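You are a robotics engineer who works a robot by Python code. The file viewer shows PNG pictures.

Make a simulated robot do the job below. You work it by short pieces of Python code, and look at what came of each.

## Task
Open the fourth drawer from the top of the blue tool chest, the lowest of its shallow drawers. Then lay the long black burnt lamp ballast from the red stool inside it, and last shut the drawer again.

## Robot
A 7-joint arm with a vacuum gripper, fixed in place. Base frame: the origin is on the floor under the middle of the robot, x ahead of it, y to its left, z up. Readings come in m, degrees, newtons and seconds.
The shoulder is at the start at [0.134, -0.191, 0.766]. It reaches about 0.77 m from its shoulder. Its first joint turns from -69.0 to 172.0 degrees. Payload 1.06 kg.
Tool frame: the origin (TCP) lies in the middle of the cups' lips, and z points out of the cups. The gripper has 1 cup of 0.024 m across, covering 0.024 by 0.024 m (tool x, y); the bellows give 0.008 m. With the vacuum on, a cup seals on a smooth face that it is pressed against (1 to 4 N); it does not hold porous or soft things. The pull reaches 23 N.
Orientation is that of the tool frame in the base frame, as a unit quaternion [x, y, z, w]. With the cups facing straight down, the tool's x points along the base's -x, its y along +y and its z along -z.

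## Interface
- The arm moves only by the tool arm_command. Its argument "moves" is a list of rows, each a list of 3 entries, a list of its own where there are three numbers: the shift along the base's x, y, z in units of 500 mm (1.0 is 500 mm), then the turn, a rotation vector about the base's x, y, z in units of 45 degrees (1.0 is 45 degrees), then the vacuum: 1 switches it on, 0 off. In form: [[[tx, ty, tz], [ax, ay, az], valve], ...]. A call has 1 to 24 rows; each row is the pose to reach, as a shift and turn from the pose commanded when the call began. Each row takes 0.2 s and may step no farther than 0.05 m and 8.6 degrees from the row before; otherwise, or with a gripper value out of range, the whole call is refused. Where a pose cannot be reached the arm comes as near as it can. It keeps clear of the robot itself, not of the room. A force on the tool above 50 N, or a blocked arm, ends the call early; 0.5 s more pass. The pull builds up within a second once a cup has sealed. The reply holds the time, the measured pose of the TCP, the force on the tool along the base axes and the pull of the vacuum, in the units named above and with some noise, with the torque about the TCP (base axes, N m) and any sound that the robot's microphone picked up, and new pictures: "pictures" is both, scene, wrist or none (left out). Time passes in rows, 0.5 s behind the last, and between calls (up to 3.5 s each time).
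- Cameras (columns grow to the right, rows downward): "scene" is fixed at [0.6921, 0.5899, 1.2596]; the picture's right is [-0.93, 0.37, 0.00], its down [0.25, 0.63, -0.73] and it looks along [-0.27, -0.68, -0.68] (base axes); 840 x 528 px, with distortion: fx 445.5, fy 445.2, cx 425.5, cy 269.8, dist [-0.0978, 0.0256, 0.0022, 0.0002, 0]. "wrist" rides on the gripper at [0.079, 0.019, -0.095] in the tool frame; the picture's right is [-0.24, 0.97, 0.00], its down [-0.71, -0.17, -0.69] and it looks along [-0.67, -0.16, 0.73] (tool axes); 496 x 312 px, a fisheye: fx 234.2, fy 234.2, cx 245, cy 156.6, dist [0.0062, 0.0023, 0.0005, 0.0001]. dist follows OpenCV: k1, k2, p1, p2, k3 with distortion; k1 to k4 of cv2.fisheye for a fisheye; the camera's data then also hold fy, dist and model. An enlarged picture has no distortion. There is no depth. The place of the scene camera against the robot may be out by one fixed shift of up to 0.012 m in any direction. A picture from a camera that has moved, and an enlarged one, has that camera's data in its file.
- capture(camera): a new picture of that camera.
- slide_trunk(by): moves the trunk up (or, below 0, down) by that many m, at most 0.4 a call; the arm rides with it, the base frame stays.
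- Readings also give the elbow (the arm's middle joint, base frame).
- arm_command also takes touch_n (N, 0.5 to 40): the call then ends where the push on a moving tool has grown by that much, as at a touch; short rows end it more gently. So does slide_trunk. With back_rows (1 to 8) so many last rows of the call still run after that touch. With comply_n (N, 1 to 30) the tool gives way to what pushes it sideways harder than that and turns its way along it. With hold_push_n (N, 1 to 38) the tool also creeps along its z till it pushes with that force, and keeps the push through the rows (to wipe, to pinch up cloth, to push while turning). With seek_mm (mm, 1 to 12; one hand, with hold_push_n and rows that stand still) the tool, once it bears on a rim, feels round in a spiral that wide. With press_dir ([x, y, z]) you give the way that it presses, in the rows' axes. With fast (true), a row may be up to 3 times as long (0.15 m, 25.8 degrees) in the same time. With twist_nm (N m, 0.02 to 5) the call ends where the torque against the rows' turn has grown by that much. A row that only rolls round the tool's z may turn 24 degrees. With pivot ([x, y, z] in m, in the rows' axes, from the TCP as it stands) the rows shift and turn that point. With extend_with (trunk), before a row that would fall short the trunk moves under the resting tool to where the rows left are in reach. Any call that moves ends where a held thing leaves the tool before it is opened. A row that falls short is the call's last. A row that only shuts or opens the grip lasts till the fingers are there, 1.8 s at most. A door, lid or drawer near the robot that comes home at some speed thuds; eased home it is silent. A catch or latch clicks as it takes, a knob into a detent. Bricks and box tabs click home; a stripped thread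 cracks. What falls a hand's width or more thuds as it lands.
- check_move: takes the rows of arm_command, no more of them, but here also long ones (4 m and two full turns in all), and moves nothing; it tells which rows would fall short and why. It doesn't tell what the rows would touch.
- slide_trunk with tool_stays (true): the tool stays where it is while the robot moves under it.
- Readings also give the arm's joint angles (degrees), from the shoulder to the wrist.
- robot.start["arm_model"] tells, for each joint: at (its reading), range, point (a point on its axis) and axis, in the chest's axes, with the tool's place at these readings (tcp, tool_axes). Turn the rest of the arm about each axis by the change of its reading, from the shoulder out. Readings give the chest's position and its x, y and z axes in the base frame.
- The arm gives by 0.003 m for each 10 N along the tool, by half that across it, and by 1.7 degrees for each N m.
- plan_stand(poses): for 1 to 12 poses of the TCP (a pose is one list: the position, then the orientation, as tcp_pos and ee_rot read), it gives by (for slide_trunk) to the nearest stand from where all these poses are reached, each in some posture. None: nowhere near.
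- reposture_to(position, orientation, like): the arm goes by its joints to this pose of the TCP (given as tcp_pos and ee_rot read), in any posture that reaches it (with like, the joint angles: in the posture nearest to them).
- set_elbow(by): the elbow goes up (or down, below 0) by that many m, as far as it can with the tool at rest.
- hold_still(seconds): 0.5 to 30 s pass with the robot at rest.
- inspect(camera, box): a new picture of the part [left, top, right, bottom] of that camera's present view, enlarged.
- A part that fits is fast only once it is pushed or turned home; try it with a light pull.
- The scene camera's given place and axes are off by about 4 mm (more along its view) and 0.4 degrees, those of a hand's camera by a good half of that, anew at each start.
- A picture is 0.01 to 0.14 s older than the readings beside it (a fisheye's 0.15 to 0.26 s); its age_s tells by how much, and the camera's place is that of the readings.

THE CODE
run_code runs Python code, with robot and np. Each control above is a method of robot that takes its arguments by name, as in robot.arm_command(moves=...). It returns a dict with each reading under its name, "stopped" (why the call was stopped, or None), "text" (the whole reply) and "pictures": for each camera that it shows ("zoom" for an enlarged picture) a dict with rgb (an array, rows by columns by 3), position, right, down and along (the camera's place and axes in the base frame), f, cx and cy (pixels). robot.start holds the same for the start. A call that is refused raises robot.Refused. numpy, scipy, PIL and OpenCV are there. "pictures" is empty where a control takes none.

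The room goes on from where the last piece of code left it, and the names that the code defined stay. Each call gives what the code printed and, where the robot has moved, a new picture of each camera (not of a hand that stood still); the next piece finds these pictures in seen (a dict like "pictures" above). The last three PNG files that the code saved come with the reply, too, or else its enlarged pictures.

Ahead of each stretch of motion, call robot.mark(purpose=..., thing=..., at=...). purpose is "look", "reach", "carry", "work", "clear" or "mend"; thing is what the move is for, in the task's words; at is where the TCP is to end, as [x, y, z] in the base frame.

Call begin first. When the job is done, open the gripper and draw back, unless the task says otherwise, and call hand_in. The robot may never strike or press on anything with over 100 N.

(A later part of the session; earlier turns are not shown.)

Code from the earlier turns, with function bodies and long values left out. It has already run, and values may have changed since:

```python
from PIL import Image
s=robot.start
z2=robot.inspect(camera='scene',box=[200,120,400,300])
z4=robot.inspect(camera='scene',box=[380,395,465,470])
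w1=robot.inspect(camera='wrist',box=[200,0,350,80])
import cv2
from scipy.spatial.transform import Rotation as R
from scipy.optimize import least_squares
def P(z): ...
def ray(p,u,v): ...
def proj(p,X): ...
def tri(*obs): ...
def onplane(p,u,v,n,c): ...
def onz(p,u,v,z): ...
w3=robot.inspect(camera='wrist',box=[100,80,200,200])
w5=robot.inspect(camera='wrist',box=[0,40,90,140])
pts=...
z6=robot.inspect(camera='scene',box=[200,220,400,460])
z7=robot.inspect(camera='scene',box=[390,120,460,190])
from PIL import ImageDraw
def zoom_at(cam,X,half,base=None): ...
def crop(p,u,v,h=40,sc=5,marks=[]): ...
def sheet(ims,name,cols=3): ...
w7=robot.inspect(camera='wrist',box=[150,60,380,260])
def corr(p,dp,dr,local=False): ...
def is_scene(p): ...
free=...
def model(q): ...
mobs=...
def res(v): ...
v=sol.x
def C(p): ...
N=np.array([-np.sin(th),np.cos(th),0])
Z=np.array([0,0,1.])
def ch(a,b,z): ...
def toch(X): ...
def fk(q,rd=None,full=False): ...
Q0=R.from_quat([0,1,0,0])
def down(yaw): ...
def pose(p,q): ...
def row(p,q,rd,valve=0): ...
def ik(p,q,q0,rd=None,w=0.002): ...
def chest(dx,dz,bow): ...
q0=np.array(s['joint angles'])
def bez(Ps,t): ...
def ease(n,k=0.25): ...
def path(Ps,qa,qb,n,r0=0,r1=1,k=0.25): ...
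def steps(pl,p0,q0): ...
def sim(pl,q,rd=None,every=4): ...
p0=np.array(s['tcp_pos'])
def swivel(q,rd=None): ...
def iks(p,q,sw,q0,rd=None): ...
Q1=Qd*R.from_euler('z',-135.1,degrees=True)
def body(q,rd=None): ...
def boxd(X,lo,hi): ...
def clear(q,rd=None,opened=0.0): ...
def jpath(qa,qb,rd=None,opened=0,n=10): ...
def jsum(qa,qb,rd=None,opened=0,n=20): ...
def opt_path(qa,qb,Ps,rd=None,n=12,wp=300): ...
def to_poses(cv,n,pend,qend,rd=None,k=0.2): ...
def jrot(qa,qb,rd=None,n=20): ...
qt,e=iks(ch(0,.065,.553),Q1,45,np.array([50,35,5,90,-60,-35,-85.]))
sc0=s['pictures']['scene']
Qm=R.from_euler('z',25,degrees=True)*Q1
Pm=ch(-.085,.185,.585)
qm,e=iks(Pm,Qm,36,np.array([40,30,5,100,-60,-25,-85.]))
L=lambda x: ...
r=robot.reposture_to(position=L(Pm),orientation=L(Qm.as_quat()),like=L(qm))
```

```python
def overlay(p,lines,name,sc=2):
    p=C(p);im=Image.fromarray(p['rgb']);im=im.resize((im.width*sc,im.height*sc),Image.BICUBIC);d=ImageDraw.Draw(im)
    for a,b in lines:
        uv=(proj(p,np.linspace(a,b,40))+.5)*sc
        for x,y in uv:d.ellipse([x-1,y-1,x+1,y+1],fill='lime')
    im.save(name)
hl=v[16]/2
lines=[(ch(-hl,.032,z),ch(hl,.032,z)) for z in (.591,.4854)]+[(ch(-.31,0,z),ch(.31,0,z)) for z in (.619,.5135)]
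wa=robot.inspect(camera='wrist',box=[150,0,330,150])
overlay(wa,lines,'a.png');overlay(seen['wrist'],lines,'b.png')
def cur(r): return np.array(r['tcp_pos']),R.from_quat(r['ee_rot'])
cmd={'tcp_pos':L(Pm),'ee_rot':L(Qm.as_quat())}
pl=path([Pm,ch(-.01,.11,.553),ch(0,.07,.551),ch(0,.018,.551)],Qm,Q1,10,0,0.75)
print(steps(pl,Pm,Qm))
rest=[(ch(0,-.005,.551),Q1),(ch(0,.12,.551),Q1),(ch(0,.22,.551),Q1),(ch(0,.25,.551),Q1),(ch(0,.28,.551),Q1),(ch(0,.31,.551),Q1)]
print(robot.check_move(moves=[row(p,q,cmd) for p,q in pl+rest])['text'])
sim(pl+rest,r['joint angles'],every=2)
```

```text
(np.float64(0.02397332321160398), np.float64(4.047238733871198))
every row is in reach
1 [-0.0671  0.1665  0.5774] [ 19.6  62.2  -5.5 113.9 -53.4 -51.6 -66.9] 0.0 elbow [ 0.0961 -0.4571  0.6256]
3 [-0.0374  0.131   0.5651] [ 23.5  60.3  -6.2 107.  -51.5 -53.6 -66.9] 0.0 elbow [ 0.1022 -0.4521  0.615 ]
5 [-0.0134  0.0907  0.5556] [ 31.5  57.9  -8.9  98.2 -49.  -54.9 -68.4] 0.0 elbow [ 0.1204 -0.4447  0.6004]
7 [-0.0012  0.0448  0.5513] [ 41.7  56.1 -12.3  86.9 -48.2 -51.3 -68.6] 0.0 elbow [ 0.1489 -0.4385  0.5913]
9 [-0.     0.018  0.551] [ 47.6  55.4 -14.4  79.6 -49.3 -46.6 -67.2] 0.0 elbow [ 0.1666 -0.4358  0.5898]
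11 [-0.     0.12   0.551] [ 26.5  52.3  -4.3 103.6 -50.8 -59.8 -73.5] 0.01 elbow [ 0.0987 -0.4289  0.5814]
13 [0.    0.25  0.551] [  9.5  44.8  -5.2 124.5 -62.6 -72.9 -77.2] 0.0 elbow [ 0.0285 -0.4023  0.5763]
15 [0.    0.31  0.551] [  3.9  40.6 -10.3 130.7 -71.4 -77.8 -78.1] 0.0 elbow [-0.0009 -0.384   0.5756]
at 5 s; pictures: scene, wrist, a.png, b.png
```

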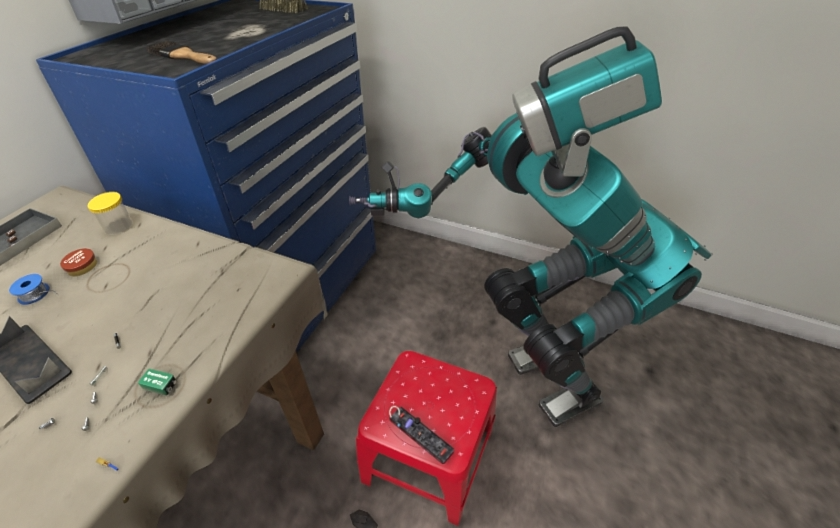

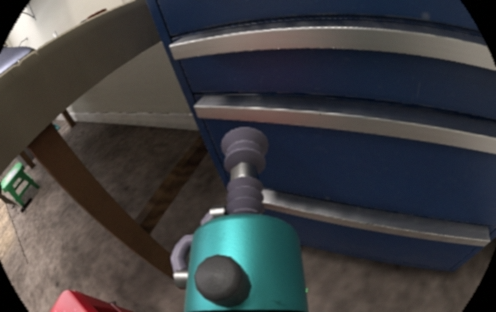

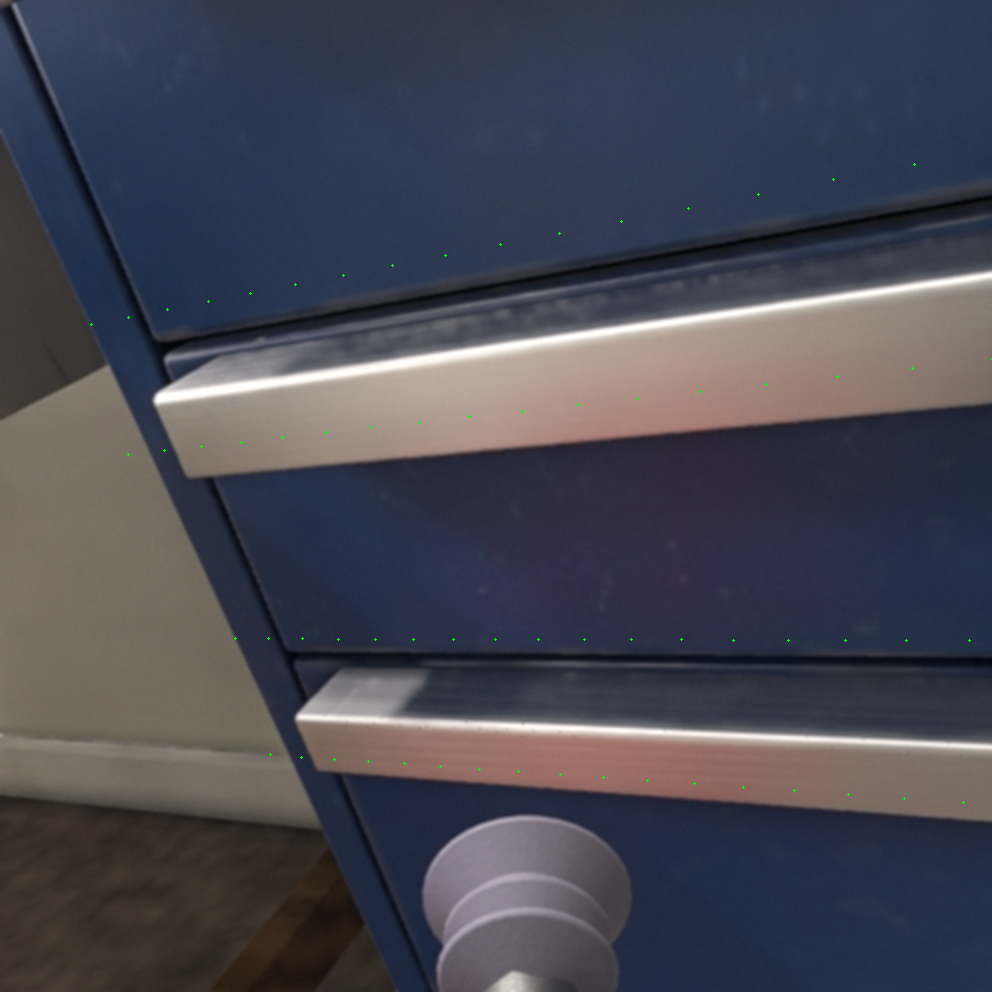

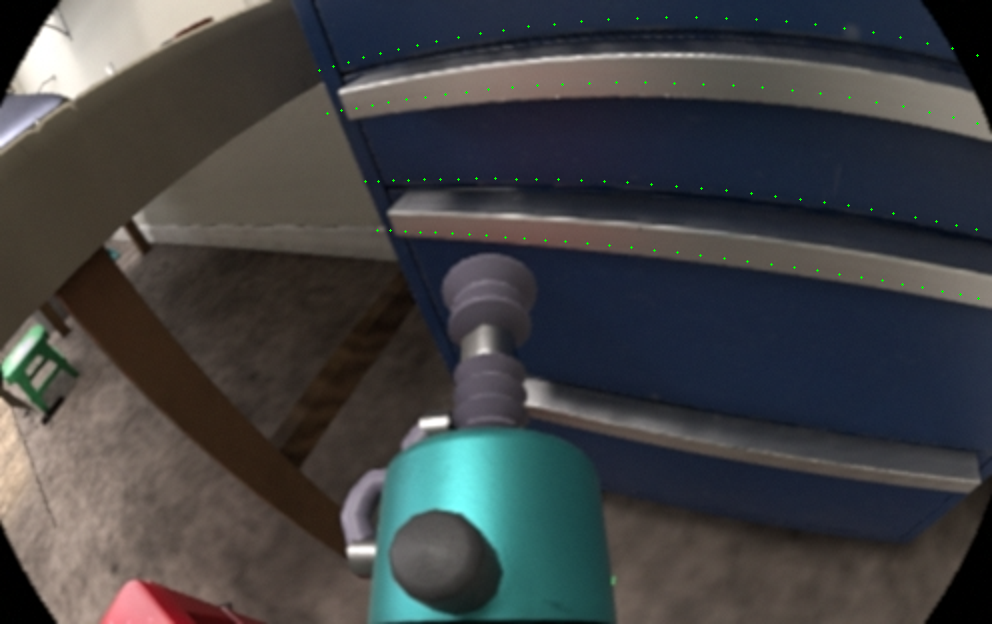

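```python
r1=r
wb=robot.inspect(camera='wrist',box=[430,190,496,290])
wc=robot.inspect(camera='wrist',box=[400,0,496,200])
z8=zoom_at('scene',r['tcp_pos'],35,seen['scene'])
print(proj(C(z8),r['tcp_pos']),proj(z8,r['tcp_pos']))
for p in (wa,wb,wc,seen['wrist']): print(P(p)['position'],P(p)['along'],P(p)['right'])
print(tri((C(wa),93.6,238.6),(C(z2),294,323)),tri((C(wa),93.6,238.6),(C(w3),233.3,433.3)),tri((wa,93.6,238.6),(w3,233.3,433.3)))
```

```text
[[408.0521 246.9354]] [[422.4462 261.5607]]
[ 0.4189 -0.3826  0.664 ] [ 0.7405 -0.1012 -0.6644] [-0.3324 -0.9143 -0.2312]
[ 0.4189 -0.3826  0.664 ] [ 0.7405 -0.1012 -0.6644] [-0.3324 -0.9143 -0.2312]
[ 0.4189 -0.3826  0.664 ] [ 0.7405 -0.1012 -0.6644] [-0.3324 -0.9143 -0.2312]
[ 0.4189 -0.3826  0.664 ] [ 0.7405 -0.1012 -0.6644] [-0.3324 -0.9143 -0.2312]
(array([ 0.767 , -0.3778,  0.5804]), [0.0011, 0.0011]) (array([ 0.7798, -0.3773,  0.577 ]), [0.0007, 0.0007]) (array([ 0.7744, -0.3763,  0.5804]), [0.0013, 0.0013])
at 5 s; pictures: 070_zoom.png, 071_zoom.png, 072_zoom.png
```

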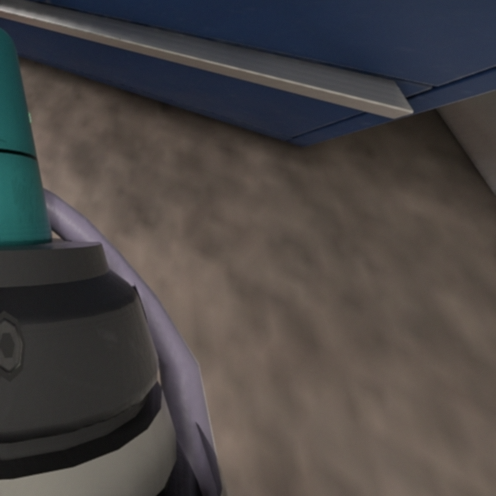

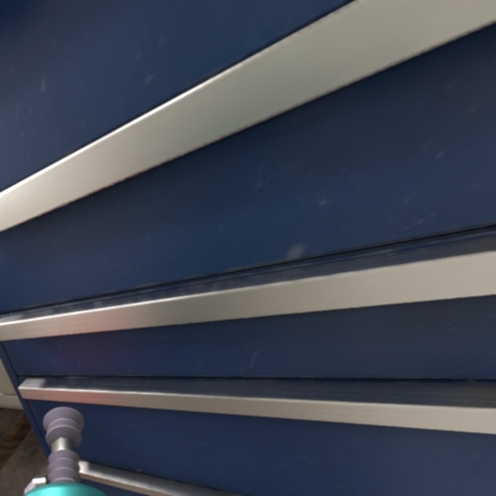

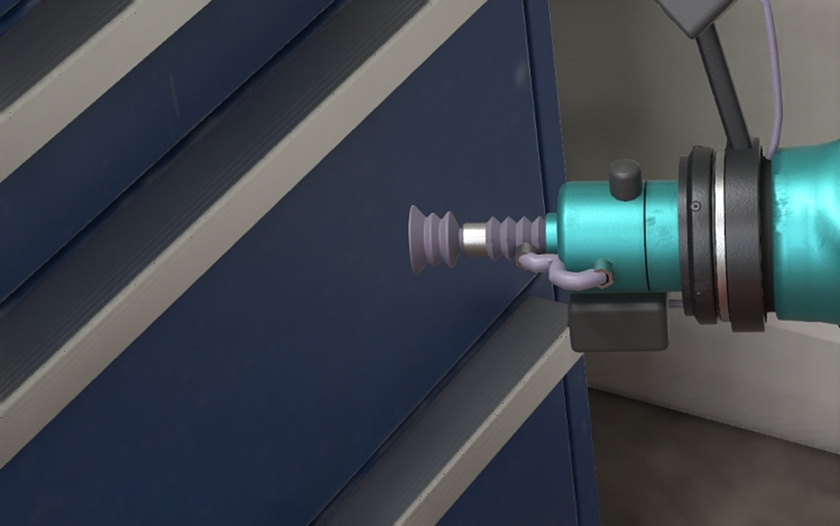

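```python
free['g34']=tuple(pts['gap34n'])+((wa,79,173),)
free['h6fb']=((z2,638,284),(w5,222,378),(wb,394,118))
free['cf']=((z2,645,390),(w5,268,363),(wb,301,147))
mobs['h4nb']=((z2,294,323),(w3,233.3,433.3),(wa,93.6,238.6))
mobs['h5nb']=((w3,278,331),(wa,158,385))
mobs['h5fb']=free.pop('h5fb') if 'h5fb' in free else mobs['h5fb']
free['g45']=((w3,289,390),(wa,145,326))
names=list(free)
tcpobs=[(z7,s['tcp_pos'],(417.5,435)),(z8,r1['tcp_pos'],(414.5,240))]
views=[P(w1)['position'],P(wa)['position']]
def model(q):
    x,y,z,th,L_,dz=q
    e=np.array([-np.cos(th),-np.sin(th),0]);o=np.array([x,y,z]);M={}
    for i in range(1,6):
        M['h%dnb'%i]=o+[0,0,(4-i)*dz];M['h%dfb'%i]=o+L_*e+[0,0,(4-i)*dz]
    return M
def res(v):
    r=[];nv=len(views);W=v[18:18+6*nv].reshape(-1,6)
    cache={}
    def C(p):
        if id(p) in cache:return cache[id(p)]
        if is_scene(p): o=corr(p,v[0:3],v[3:6])
        else:
            i=int(np.argmin([np.linalg.norm(P(p)['position']-x) for x in views]))
            o=corr(p,v[6:9]+W[i,:3],v[9:12]+W[i,3:],True)
        cache[id(p)]=o;return o
    r+=list(v[0:3]/0.007)+list(v[3:6]/np.radians(.3))+list(v[6:9]/0.002)+list(v[9:12]/np.radians(.2))
    r+=list(W[:,:3].ravel()/0.0005)+list(W[:,3:].ravel()/np.radians(.1))
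    M=model(v[12:18])
    for k,ob in mobs.items():
        for p,a,b in ob: r+=list((proj(C(p),M[k])[0]-[a,b])/1.0)
    X=v[18+6*nv:].reshape(-1,3)
    for i,k in enumerate(names):
        for p,a,b in free[k]: r+=list((proj(C(p),X[i])[0]-[a,b])/(1.5 if k not in('cf','leg') else 4))
    for p,X_,uv in tcpobs: r+=list((proj(C(p),X_)[0]-uv)/3)
    r+=[X[names.index('leg')][2]/0.003]
    return np.array(r)
v0=np.r_[np.zeros(12),0.772,-0.375,0.587,np.radians(46),0.59,0.107,np.zeros(6*len(views)),np.concatenate([tri(*free[k])[0] for k in names])]
sol=least_squares(res,v0,loss='soft_l1',x_scale=0.003);v=sol.x
print(v[:3],np.degrees(v[3:6]),v[6:9],np.degrees(v[9:12]));print(v[12:18],np.degrees(v[15]),v[18:30])
for k,X in zip(names,v[30:].reshape(-1,3)):print(k,X)
print(np.round(sol.fun,1))
```

```text
[ 0.0049  0.0046 -0.0053] [-0.0262 -0.038  -0.415 ] [-0.0018 -0.0011  0.0009] [ 0.0928  0.0422 -0.007 ]
[ 0.7707 -0.3746  0.5819  0.7867  0.581   0.1076] 45.07693884934998 [-0.      0.     -0.     -0.      0.0009  0.0003 -0.0001 -0.0001  0.0001
  0.0004 -0.0007 -0.0004]
sc [0.4812 0.0816 0.2911]
cop [0.5322 0.1481 0.3087]
blu [0.5697 0.1117 0.3098]
c1 [0.4638 0.2197 0.2919]
c2 [0.6401 0.0825 0.2924]
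tack1 [0.7581 0.0453 0.6712]
tack2 [0.8704 0.1585 0.6712]
h6fb [ 0.3614 -0.7808  0.2414]
g34 [ 0.8121 -0.3821  0.6102]
g23 [ 0.8122 -0.3793  0.7188]
g12 [ 0.8124 -0.3795  0.8256]
leg [ 0.7827 -0.0682 -0.0011]
cf [ 0.3513 -0.847  -0.005 ]
g45 [ 0.8151 -0.3823  0.5004]
[ 0.7  0.7 -0.8 -0.1 -0.1 -1.4 -0.9 -0.6  0.4  0.5  0.2 -0.  -0.1  0.
 -0.1 -0.1 -0.1  0.2 -0.   0.5  0.2  0.2 -0.4 -0.2 -0.5 -0.2 -0.  -1.
  0.1 -0.1 -0.2 -0.2  0.8 -0.3 -0.   0.3  0.1  0.6 -0.1 -0.1 -0.1 -0.
 -0.5  0.2  0.4  0.3  0.7 -0.8  0.  -0.1  0.3 -1.3  0.8  0.3  0.2 -0.5
 -0.1  1.6 -0.5 -0.   0.1  0.  -0.1  0.2 -0.2 -0.   0.1 -0.4 -0.2 -0.
  0.2 -0.4 -0.1 -0.   0.  -0.1 -0.1 -0.   0.2 -0.4 -0.2 -0.2  0.2 -0.3
  0.2  0.2 -0.2  0.5  0.3 -0.1 -0.2 -0.5 -0.1 -0.3  0.1  0.3 -0.3  0.4
 -0.1  0.1  0.1  0.7 -0.4  0.6  0.   0.3 -0.1  0.2  0.9 -1.5  5.6  3.8
 -0.  -0.1 -0.1 -0.7 -0.2 -0.2 -0.3  0.7 -0.1  0.7  0.1 -0.3 -0.8  0.9
 -0.4]
at 5 s; pictures: none, as the robot has not moved
```

```python
CV=v[:12].copy()
th=v[15]; E=np.array([-np.cos(th),-np.sin(th),0]); N=np.array([-np.sin(th),np.cos(th),0])
Hc=v[12:15]+E*v[16]/2;F0=Hc-N*0.033;F0[2]=0;hl=v[16]/2
print(F0,toch([0.8121,-0.3821,0.61]),toch([0.8122,-0.3793,0.72]))
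ZD=0.542
def go(pl,valve=0,**kw):
    global cmd,r
    vs=valve if isinstance(valve,list) else [valve]*len(pl)
    r=robot.arm_command(moves=[row(p,q,cmd,w) for (p,q),w in zip(pl,vs)],**kw)
    if r['stopped'] or 'comply_n' in kw or 'hold_push_n' in kw: cmd={'tcp_pos':r['tcp_pos'],'ee_rot':L(pl[-1][1].as_quat()) if 'comply_n' not in kw else r['ee_rot']}
    else: cmd={'tcp_pos':L(pl[-1][0]),'ee_rot':L(pl[-1][1].as_quat())}
    print(r['text'],'\nSTOP:',r['stopped'],'chest frame',toch(r['tcp_pos']));return r
pl=path([Pm,ch(-.01,.12,ZD+.002),ch(0,.075,ZD),ch(0,.015,ZD)],Qm,Q1,10,0,0.72)
print(steps(pl,Pm,Qm))
robot.mark(purpose='reach',thing='fourth drawer of the blue tool chest',at=L(ch(0,0,ZD)))
go(pl)
if not r['stopped'] and np.linalg.norm(r['wrist_force'])<2.5:
    go([(ch(0,b,ZD),Q1) for b in np.arange(.011,-.0135,-.004)],1,touch_n=4)
```

```text
[ 0.5889 -0.6036  0.    ] [-0.3144 -0.0016  0.61  ] [-0.3165  0.0003  0.72  ]
(np.float64(0.026571027989788474), np.float64(4.2158736811158315))
t: 6.9
tcp_pos: [0.5801, -0.592, 0.5432]
ee_rot: [0.653, -0.271, 0.654, 0.27]
wrist_force: [0.1, -0.1, -0.6]
moment: [0.0, 0.01, 0.02]
pull: 0.0
joint angles: [49.8, 54.8, -14.6, 73.8, -52.5, -42.8, -63.5]
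elbow: [0.1723, -0.4317, 0.5883]
joints allow a turn about the tool's z of: [360.0, -120.0]
trunk travel left (down, up): [-0.069, 0.424]
chest position: [0.1208, -0.0002, 0.7807]
chest axes: [[0.6911, 0.0, -0.7228], [0.0, 1.0, 0.0], [0.7228, 0.0, 0.6911]] 
STOP: None chest frame [-0.002   0.0145  0.5432]
t: 8.5
tcp_pos: [0.5886, -0.6043, 0.5428]
ee_rot: [0.653, -0.27, 0.654, 0.269]
wrist_force: [0.7, -1.6, 0.0]
moment: [0.01, -0.02, 0.01]
pull: 23.2
joint angles: [53.6, 54.2, -15.9, 68.8, -54.3, -39.8, -61.8]
elbow: [0.1847, -0.4315, 0.589]
joints allow a turn about the tool's z of: [360.0, -130.0]
trunk travel left (down, up): [-0.069, 0.424]
chest position: [0.1209, -0.0003, 0.7807]
chest axes: [[0.691, 0.0001, -0.7228], [0.0, 1.0, 0.0001], [0.7228, -0.0001, 0.691]]
stopped in row 5: the force on the tool changed by as much as was asked; the commanded pose now lies on the row's line, as far along as the tool got 
STOP: stopped in row 5: the force on the tool changed by as much as was asked; the commanded pose now lies on the row's line, as far along as the tool got chest frame [ 0.0007 -0.0003  0.5428]
at 8 s; pictures: scene, wrist
```

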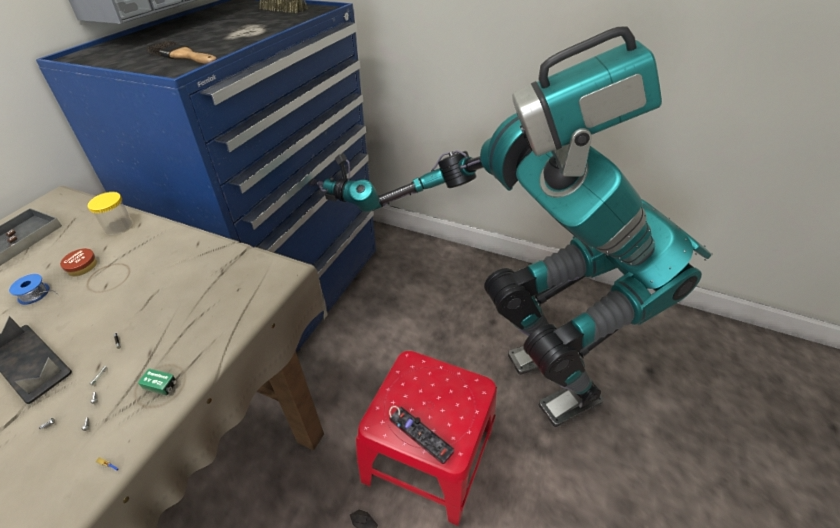

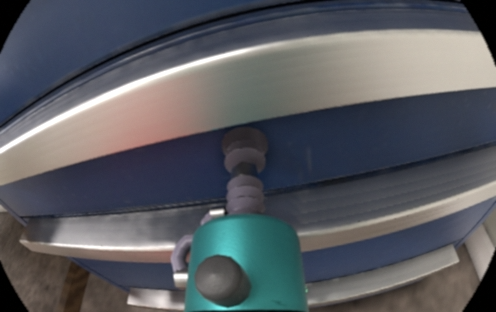

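```python
Pc=np.array(r['tcp_pos']);Pshut=Pc.copy()
pl=[(Pc+N*0.23*u,Q1) for u in ease(24,0.3)]
robot.mark(purpose='work',thing='fourth drawer of the blue tool chest',at=L(pl[-1][0]))
go(pl,1,comply_n=5)
```

```text
t: 13.6
tcp_pos: [0.4257, -0.442, 0.5426]
ee_rot: [0.653, -0.271, 0.654, 0.269]
wrist_force: [1.8, -3.4, 0.5]
moment: [0.01, 0.02, 0.0]
pull: 22.5
joint angles: [10.0, 49.6, -3.6, 119.1, -59.1, -71.1, -71.5]
elbow: [0.04, -0.4205, 0.5909]
joints allow a turn about the tool's z of: [190.0, -120.0]
trunk travel left (down, up): [-0.069, 0.424]
chest position: [0.1209, -0.0003, 0.7807]
chest axes: [[0.6911, 0.0001, -0.7228], [0.0, 1.0, 0.0002], [0.7228, -0.0001, 0.6911]] 
STOP: None chest frame [0.0008 0.2297 0.5426]
at 14 s; pictures: scene, wrist
```

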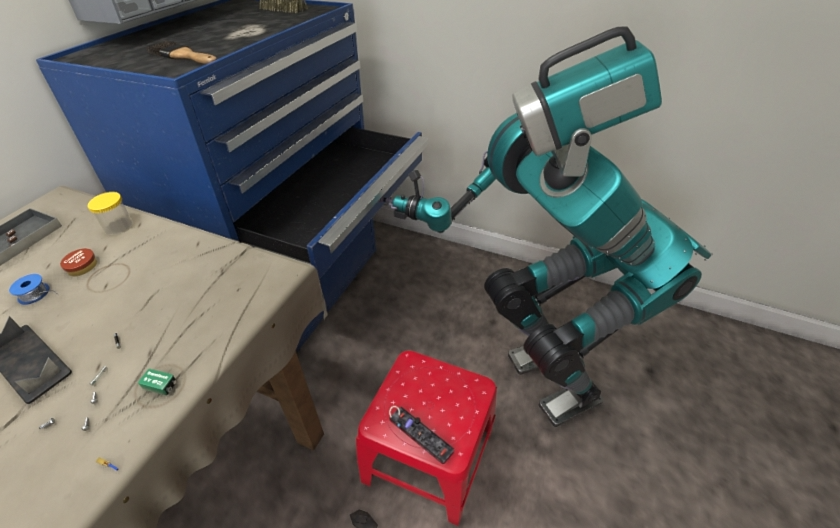

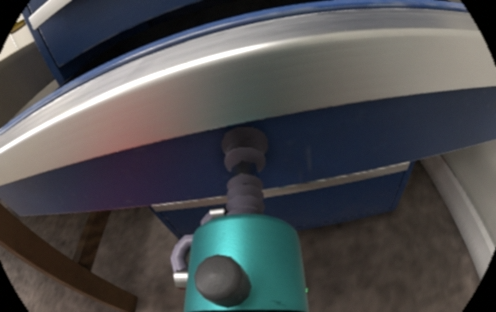

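```python
z9=robot.inspect(camera='scene',box=[225,110,440,270])
def gam(p,g=0.5): return Image.fromarray((255*(P(p)['rgb']/255.)**g).astype(np.uint8))
gam(z9,0.45).resize((1680,1052),Image.BICUBIC).save('a.png')
z10=robot.inspect(camera='scene',box=[375,140,510,245])
gam(z10,0.8).save('b.png')
```

```text
at 14 s; pictures: a.png, b.png
```

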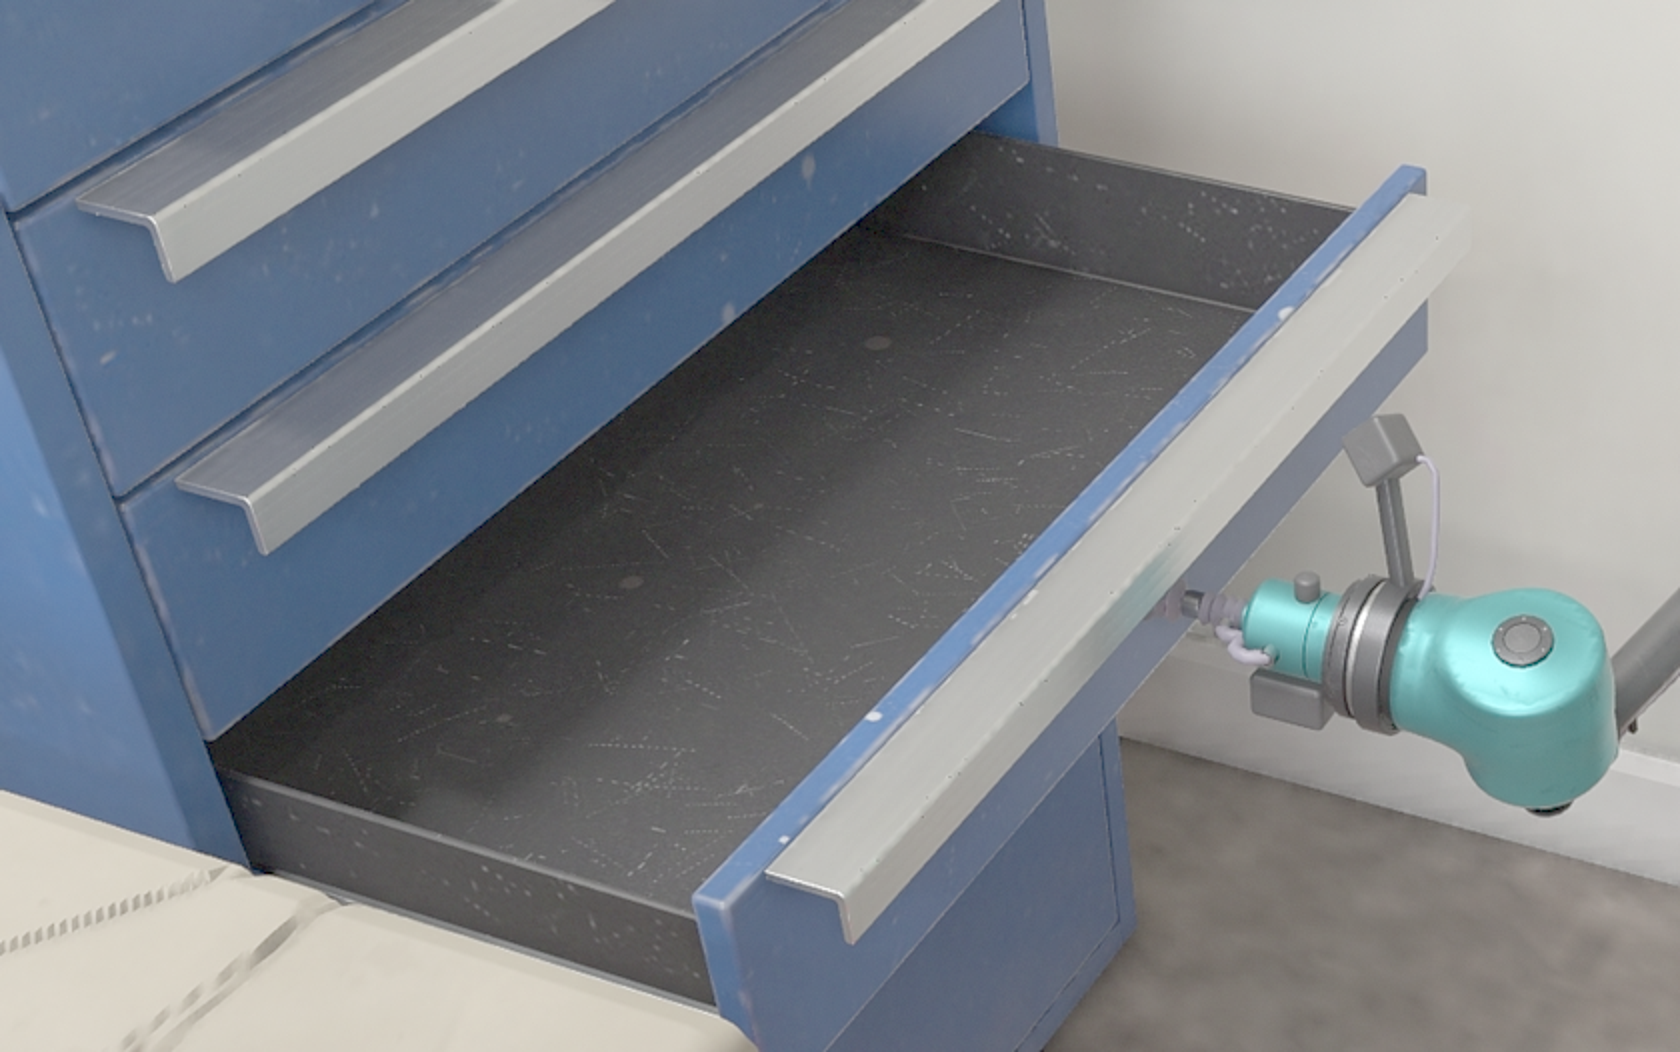

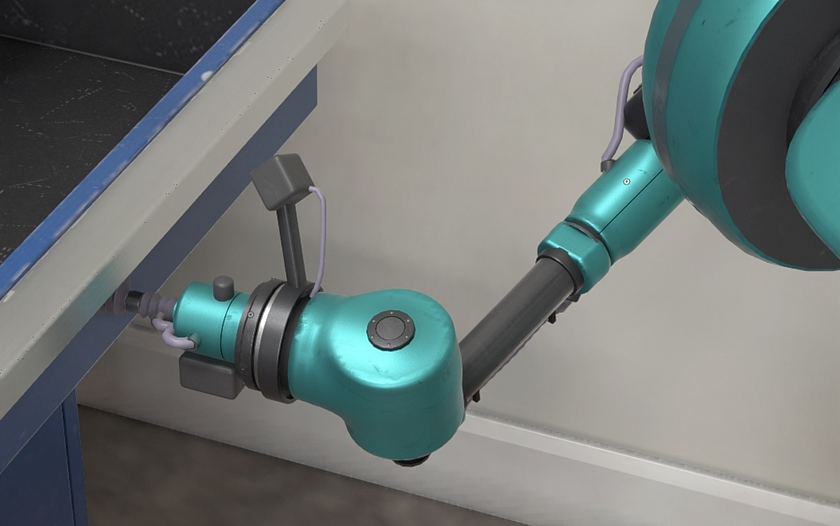

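```python
cz=C(z9)
print('front top far',toch(onplane(cz,1425/2,168/2,N,F0@N+0.228)),'near',toch(onplane(cz,724/2,902/2,N,F0@N+0.228)))
for a in (0.30,0.305,0.31):
    print(a,'floor',toch(onplane(cz,1100/2,277/2,E,F0@E+a)),'wall top',toch(onplane(cz,1200/2,177/2,E,F0@E+a)),toch(onplane(cz,500/2,855/2,E,F0@E-a)))
for k,ob in {'copper':((z4,402,266),(w1,318,215)),'black':((z4,386,172),(w1,284,216)),'red1':((z4,564,396),(w1,389,152)),'corner':((z4,636,375),(w1,388,115)),'flake':((z4,538,337),(w1,363,157))}.items():
    print(k,tri(*[(C(p),a,b) for p,a,b in ob]))
ZT=0.304
cs=[onz(C(z4),a,b,ZT) for a,b in [(196,160),(274,82),(636,375),(562,470)]]
B=np.mean(cs,0);U=(cs[3]+cs[2]-cs[0]-cs[1]);U/=np.linalg.norm(U);V=np.cross(Z,U)
print(B,np.degrees(np.arctan2(U[1],U[0])),np.linalg.norm(cs[0]-cs[3]),np.linalg.norm(cs[0]-cs[1]))
def rect(p,c,z,U_=None,hu=.095,hv=.032,sc=8000,g=0.6,circ=[]):
    U_=U if U_ is None else U_;V_=np.cross(Z,U_)
    p=C(p);us=np.arange(-hu,hu,1/sc);vs=np.arange(hv,-hv,-1/sc);uu,vv=np.meshgrid(us,vs)
    X=np.r_[c[:2],z]+uu.reshape(-1,1)*U_+vv.reshape(-1,1)*V_
    uv=proj(p,X).reshape(uu.shape+(2,)).astype(np.float32)
    im=cv2.remap(p['rgb'],uv[...,0],uv[...,1],cv2.INTER_CUBIC)
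    im=Image.fromarray((255*(im/255.)**g).astype(np.uint8));d=ImageDraw.Draw(im)
    for u in np.arange(-.09,.091,.01):
        x=(u+hu)*sc;d.line([(x,0),(x,8)],fill='yellow');d.text((x-6,10),str(int(round(u*1000))),fill='yellow')
    for w in np.arange(-.02,.021,.01):
        y=(hv-w)*sc;d.line([(0,y),(8,y)],fill='yellow');d.text((10,y-5),str(int(round(w*1000))),fill='yellow')
    for (a,b) in circ:
        x=(a+hu)*sc;y=(hv-b)*sc;rr=.012*sc;d.ellipse([x-rr,y-rr,x+rr,y+rr],outline='lime')
    return im
sheet([rect(z4,B,ZT,circ=[(.017,0)]),rect(w1,B,ZT,circ=[(.017,0)])],'a.png',1)
```

```text
front top far [0.3153 0.228  0.6067] near [-0.3143  0.228   0.6072]
0.3 floor [0.3    0.0412 0.5158] wall top [0.3    0.1068 0.5859] [-0.3     0.1131  0.5818]
0.305 floor [0.305  0.0382 0.5128] wall top [0.305  0.1041 0.5832] [-0.305   0.1184  0.5872]
0.31 floor [0.31   0.0352 0.5098] wall top [0.31   0.1014 0.5804] [-0.31    0.1237  0.5925]
copper (array([0.5323, 0.1476, 0.308 ]), [0.0004, 0.0004])
black (array([0.5255, 0.1169, 0.3119]), [0.0002, 0.0002])
red1 (array([0.5002, 0.2081, 0.309 ]), [0.0001, 0.0001])
corner (array([0.4751, 0.2082, 0.3038]), [0.0004, 0.0004])
flake (array([0.4994, 0.1868, 0.3073]), [0.0005, 0.0005])
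[0.5287 0.1468 0.304 ] 117.27750625707334 0.16087798830245184 0.03872489566408409
at 14 s; pictures: a.png
```

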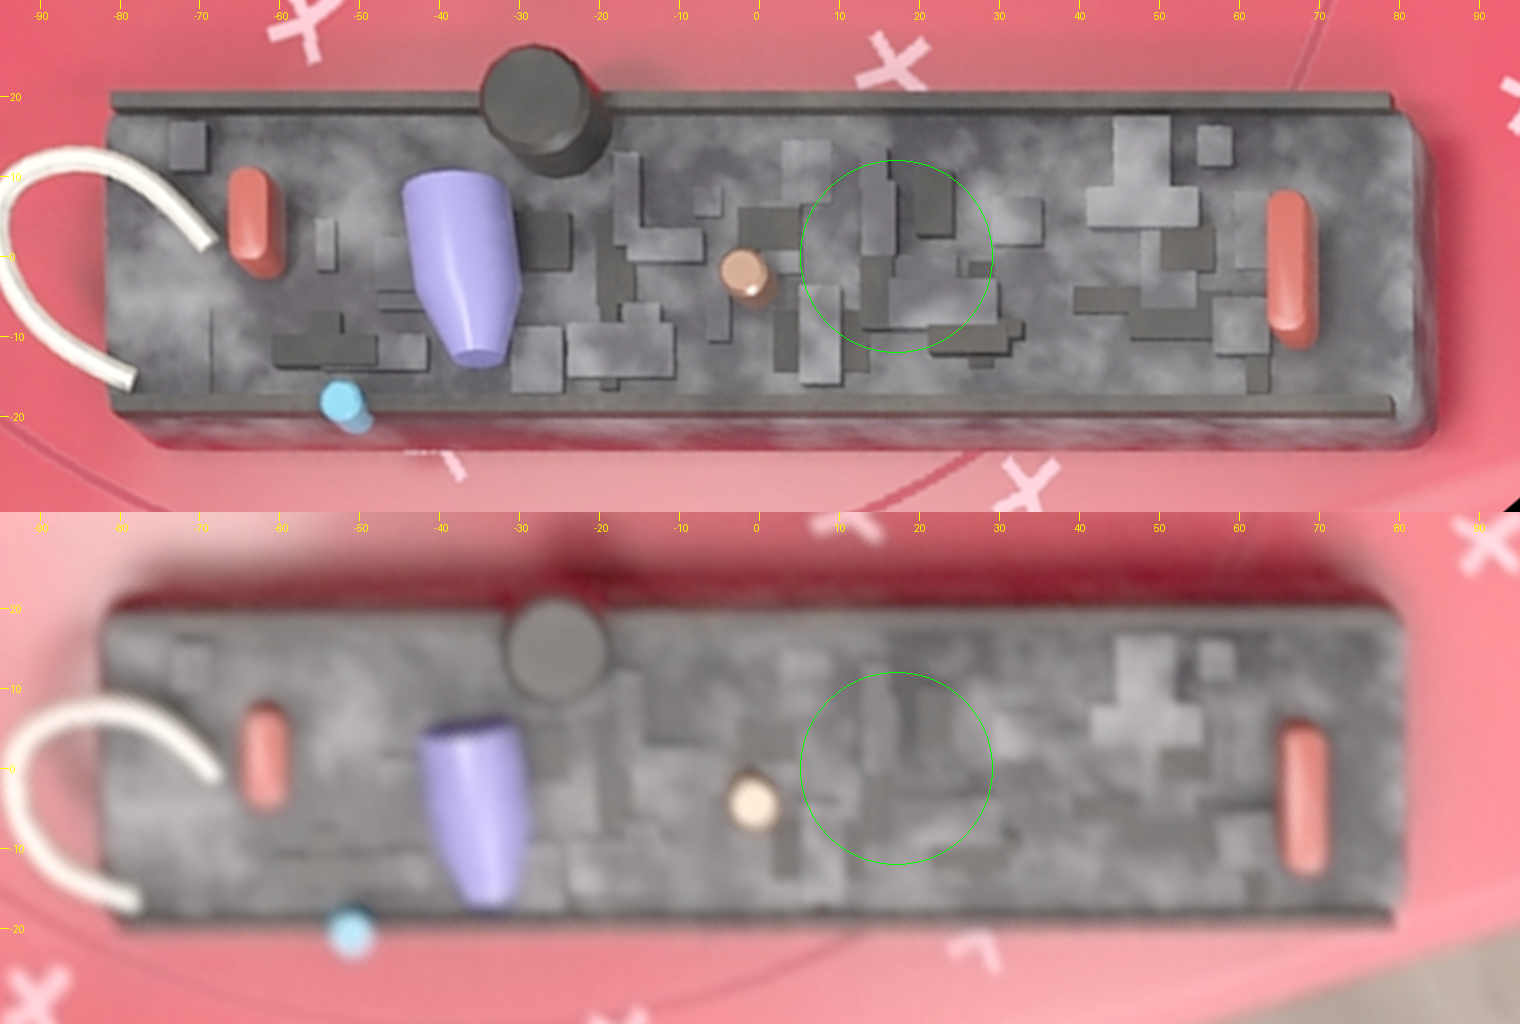

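```python
Popen=np.array(r['tcp_pos']);BO=toch(Popen)[1]
G=B+0.017*U;Qg=down(117.3)
Pb=Popen+N*0.05
def simc(pl,q,rd,opened,every=3):
    for i,(p,rr) in enumerate(pl):
        q,e=ik(p,rr,np.array(q),rd,w=0.02)
        if i%every==every-1 or i==len(pl)-1: print(i,np.round(toch(p),3),np.round(q),e,round(swivel(q,rd)),clear(q,rd,opened))
    return q
pl=path([Pb,ch(-.10,.40,.53),G+[-.02,-.08,.19],G+[0,0,.07]],Q1,Qg,20,0,0.85)
print(steps(pl,Pb,Q1))
full=[(Pb,Q1)]+pl+[(G+[0,0,.03],Qg),(G,Qg),(G-[0,0,.012],Qg)]
print(robot.check_move(moves=[row(p,q,cmd) for p,q in full])['text'])
qC=simc(full,r['joint angles'],r,BO)
```

```text
(np.float64(0.03798518878000684), np.float64(6.55764624074386))
would fall short: row 10, 11, 12, 13, 14, 15, 16, 17, 18, 19, 20, 21, 22, 23, 24 (row 10: the arm would meet the robot's body; short by 0.024 m and 4.0 degrees; the last pose is in reach with the trunk moved by -0.05 m; with extend_with the robot looks for a place from which the rows are in reach)
2 [-0.015  0.297  0.541] [  8.  44. -11. 129. -63. -78. -79.] 0.0 63 {'chest': (0.259, 'cup'), 'bench': (0.369, 'flange'), 'wall': (0.18, 'elbow'), 'drawer': (0.029, 'cup')}
5 [-0.09   0.359  0.531] [  27.   25.  -30.  135.  -59.  -93. -102.] 0.0 21 {'chest': (0.321, 'cup'), 'bench': (0.306, 'flange'), 'wall': (0.275, 'elbow'), 'drawer': (0.091, 'cup')}
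8 [-0.184  0.421  0.515] [  42.    1.  -39.  127.  -56. -109. -113.] 0.0 -2 {'chest': (0.381, 'cup'), 'bench': (0.236, 'cup'), 'wall': (0.414, 'elbow'), 'drawer': (0.151, 'cup')}
11 [-0.281  0.476  0.492] [  50.  -19.  -37.  110.  -50. -115. -109.] 0.0 -17 {'chest': (0.405, 'cam'), 'bench': (0.181, 'cup'), 'wall': (0.516, 'elbow'), 'drawer': (0.175, 'cam')}
14 [-0.378  0.527  0.46 ] [  61.  -23.  -38.   91.  -22. -115.  -86.] 18.11 -14 {'chest': (0.416, 'cam'), 'bench': (0.129, 'cam'), 'wall': (0.566, 'elbow'), 'drawer': (0.187, 'cam')}
17 [-0.463  0.572  0.41 ] [  78.  -23.  -47.   67.   10. -105.  -64.] 0.0 -1 {'chest': (0.45, 'cam'), 'bench': (0.13, 'cam'), 'wall': (0.616, 'elbow'), 'drawer': (0.236, 'cam')}
20 [-0.494  0.589  0.374] [ 89. -23. -63.  51.  28. -91. -55.] 0.0 16 {'chest': (0.474, 'cam'), 'bench': (0.147, 'cam'), 'wall': (0.641, 'elbow'), 'drawer': (0.249, 'elbow')}
23 [-0.494  0.589  0.292] [ 101.  -23. -105.   37.   69.  -64.  -48.] 9.11 66 {'chest': (0.465, 'elbow'), 'bench': (0.146, 'cam'), 'wall': (0.658, 'elbow'), 'drawer': (0.235, 'elbow')}
at 14 s; pictures: scene, wrist
```

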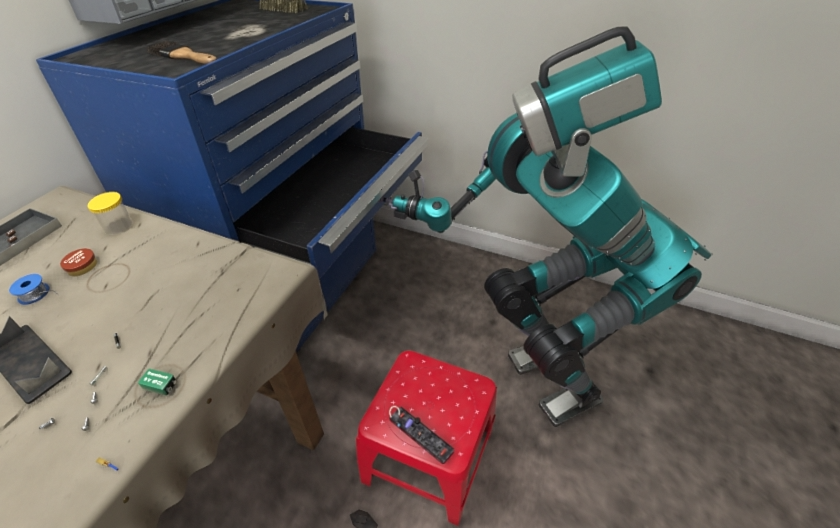

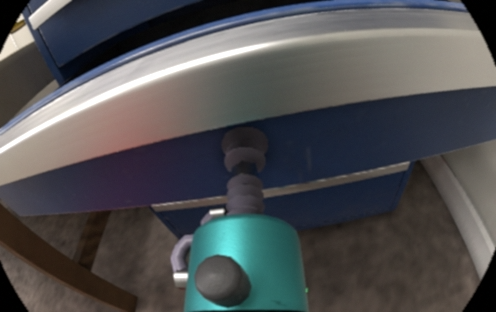

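```python
qb_,e=ik(Pb,Q1,np.array(r['joint angles']),r,0.02)
Ph=G+[0,0,.115]
for sw in (40,60,80):
    qh,e=iks(Ph,Qg,sw,np.array([100,-18,-80,60,50,-85,-45.]),r);print(sw,qh,e,*jsum(qb_,qh,r,BO))
qh,e=iks(Ph,Qg,60,np.array([100,-18,-80,60,50,-85,-45.]),r)
for t in np.linspace(0,1,9):
    q=qb_+(qh-qb_)*t;p,Rt=fk(q,r);print(np.round(toch(p),3),np.round(Rt[:,2],2),round(swivel(q,r)))
for r1_ in (0.45,0.6):
    pl=path([Pb,ch(-.06,.38,.53),ch(-.3,.48,.50),Ph],Q1,Qg,23,0,r1_)
    print(r1_,steps(pl,Pb,Q1))
    full=[(Pb,Q1)]+pl
    print(robot.check_move(moves=[row(p,q,cmd) for p,q in full])['text'])
    qC=simc(full,r['joint angles'],r,BO)
```

```text
40 [ 99. -16. -74.  64.  46. -95. -44.] 0.0 dev 0.195 len 0.77 zmin 0.301 {'chest': (0.234, 'cup'), 'bench': (0.09, 'cam'), 'wall': (0.169, 'elbow'), 'drawer': (0.006, 'cup')}
60 [107. -13. -87.  66.  60. -88. -38.] 0.0 dev 0.185 len 0.75 zmin 0.304 {'chest': (0.236, 'cup'), 'bench': (0.095, 'cam'), 'wall': (0.169, 'elbow'), 'drawer': (0.007, 'cup')}
80 [116. -13. -99.  68.  73. -79. -34.] 0.0 dev 0.176 len 0.75 zmin 0.314 {'chest': (0.237, 'cup'), 'bench': (0.101, 'cam'), 'wall': (0.169, 'elbow'), 'drawer': (0.009, 'cup')}
[0.001 0.28  0.542] [ 0.71 -0.71 -0.  ] 72
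[-0.02   0.275  0.451] [ 0.6  -0.73 -0.32] 56
[-0.084  0.296  0.371] [ 0.51 -0.6  -0.61] 41
[-0.177  0.337  0.32 ] [ 0.44 -0.38 -0.81] 30
[-0.279  0.393  0.304] [ 0.35 -0.14 -0.92] 25
[-0.368  0.456  0.316] [ 0.25  0.03 -0.97] 26
[-0.431  0.515  0.345] [ 0.13  0.11 -0.99] 33
[-0.47   0.56   0.379] [ 0.04  0.09 -1.  ] 44
[-0.491  0.585  0.415] [-0.   -0.02 -1.  ] 60
0.45 (np.float64(0.03194088067785224), np.float64(10.774562886962125))
would fall short: row 9, 10, 11, 12, 13, 14, 15, 16, 17, 18, 19, 20, 21, 22, 23, 24 (row 9: the arm would meet the robot's body; short by 0.032 m and 10.0 degrees; another posture of the arm reaches the last pose; with extend_with the robot looks for a place from which the rows are in reach)
2 [-0.009  0.294  0.541] [  7.  44.  -9. 130. -60. -78. -79.] 0.0 66 {'chest': (0.256, 'cup'), 'bench': (0.374, 'flange'), 'wall': (0.176, 'elbow'), 'drawer': (0.026, 'cup')}
5 [-0.063  0.346  0.531] [  26.   31.  -25.  143.  -42. -100. -103.] 0.0 33 {'chest': (0.307, 'cup'), 'bench': (0.323, 'flange'), 'wall': (0.258, 'elbow'), 'drawer': (0.077, 'cup')}
8 [-0.142  0.399  0.517] [  47.  -18.  -12.  135.  -47. -115. -140.] 0.01 -20 {'chest': (0.321, 'cam'), 'bench': (0.234, 'side'), 'wall': (0.497, 'elbow'), 'drawer': (0.094, 'cam')}
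11 [-0.224  0.446  0.501] [  47.  -23.  -13.  122.  -30. -115. -120.] 72.08 -27 {'chest': (0.329, 'cam'), 'bench': (0.187, 'wrist'), 'wall': (0.515, 'elbow'), 'drawer': (0.099, 'cam')}
14 [-0.306  0.49   0.481] [  52.  -23.  -24.  108.  -23. -115. -102.] 54.08 -24 {'chest': (0.364, 'cam'), 'bench': (0.144, 'wrist'), 'wall': (0.536, 'elbow'), 'drawer': (0.135, 'cam')}
17 [-0.389  0.532  0.457] [  65.  -23.  -34.   90.   -9. -115.  -82.] 24.94 -15 {'chest': (0.402, 'cam'), 'bench': (0.111, 'cam'), 'wall': (0.576, 'elbow'), 'drawer': (0.176, 'cam')}
20 [-0.463  0.572  0.431] [  80.  -23.  -47.   71.   11. -109.  -63.] 0.0 1 {'chest': (0.45, 'cam'), 'bench': (0.13, 'cam'), 'wall': (0.619, 'elbow'), 'drawer': (0.236, 'cam')}
23 [-0.494  0.589  0.419] [  89.  -23.  -58.   59.   26. -100.  -55.] 0.0 14 {'chest': (0.474, 'cam'), 'bench': (0.147, 'cam'), 'wall': (0.642, 'elbow'), 'drawer': (0.247, 'elbow')}
0.6 (np.float64(0.03194088067785224), np.float64(8.080922165221597))
would fall short: row 10, 11, 12, 13, 14, 15, 16, 17, 18, 19, 20, 21, 22, 23, 24 (row 10: the arm would meet the robot's body; short by 0.026 m and 6.0 degrees; another posture of the arm reaches the last pose; with extend_with the robot looks for a place from which the rows are in reach)
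2 [-0.009  0.294  0.541] [  7.  44.  -9. 129. -62. -78. -78.] 0.0 66 {'chest': (0.256, 'cup'), 'bench': (0.374, 'flange'), 'wall': (0.176, 'elbow'), 'drawer': (0.026, 'cup')}
5 [-0.063  0.346  0.531] [  23.   31.  -25.  139.  -52.  -94. -100.] 0.0 32 {'chest': (0.308, 'cup'), 'bench': (0.326, 'flange'), 'wall': (0.246, 'elbow'), 'drawer': (0.078, 'cup')}
8 [-0.142  0.399  0.517] [  42.    7.  -33.  137.  -44. -115. -116.] 0.0 4 {'chest': (0.354, 'cam'), 'bench': (0.26, 'flange'), 'wall': (0.391, 'elbow'), 'drawer': (0.127, 'cam')}
11 [-0.224  0.446  0.501] [  47.  -23.  -22.  122.  -46. -115. -124.] 15.22 -25 {'chest': (0.352, 'cam'), 'bench': (0.198, 'wrist'), 'wall': (0.517, 'elbow'), 'drawer': (0.122, 'cam')}
14 [-0.306  0.49   0.481] [  52.  -23.  -24.  108.  -23. -115. -102.] 54.08 -24 {'chest': (0.364, 'cam'), 'bench': (0.144, 'wrist'), 'wall': (0.536, 'elbow'), 'drawer': (0.135, 'cam')}
17 [-0.389  0.532  0.457] [  65.  -23.  -34.   90.   -9. -115.  -82.] 24.94 -15 {'chest': (0.402, 'cam'), 'bench': (0.111, 'cam'), 'wall': (0.576, 'elbow'), 'drawer': (0.176, 'cam')}
20 [-0.463  0.572  0.431] [  80.  -23.  -47.   71.   11. -109.  -63.] 0.0 1 {'chest': (0.45, 'cam'), 'bench': (0.13, 'cam'), 'wall': (0.619, 'elbow'), 'drawer': (0.236, 'cam')}
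23 [-0.494  0.589  0.419] [  89.  -23.  -58.   59.   26. -100.  -55.] 0.0 14 {'chest': (0.474, 'cam'), 'bench': (0.147, 'cam'), 'wall': (0.642, 'elbow'), 'drawer': (0.247, 'elbow')}
at 14 s; pictures: scene, wrist
```

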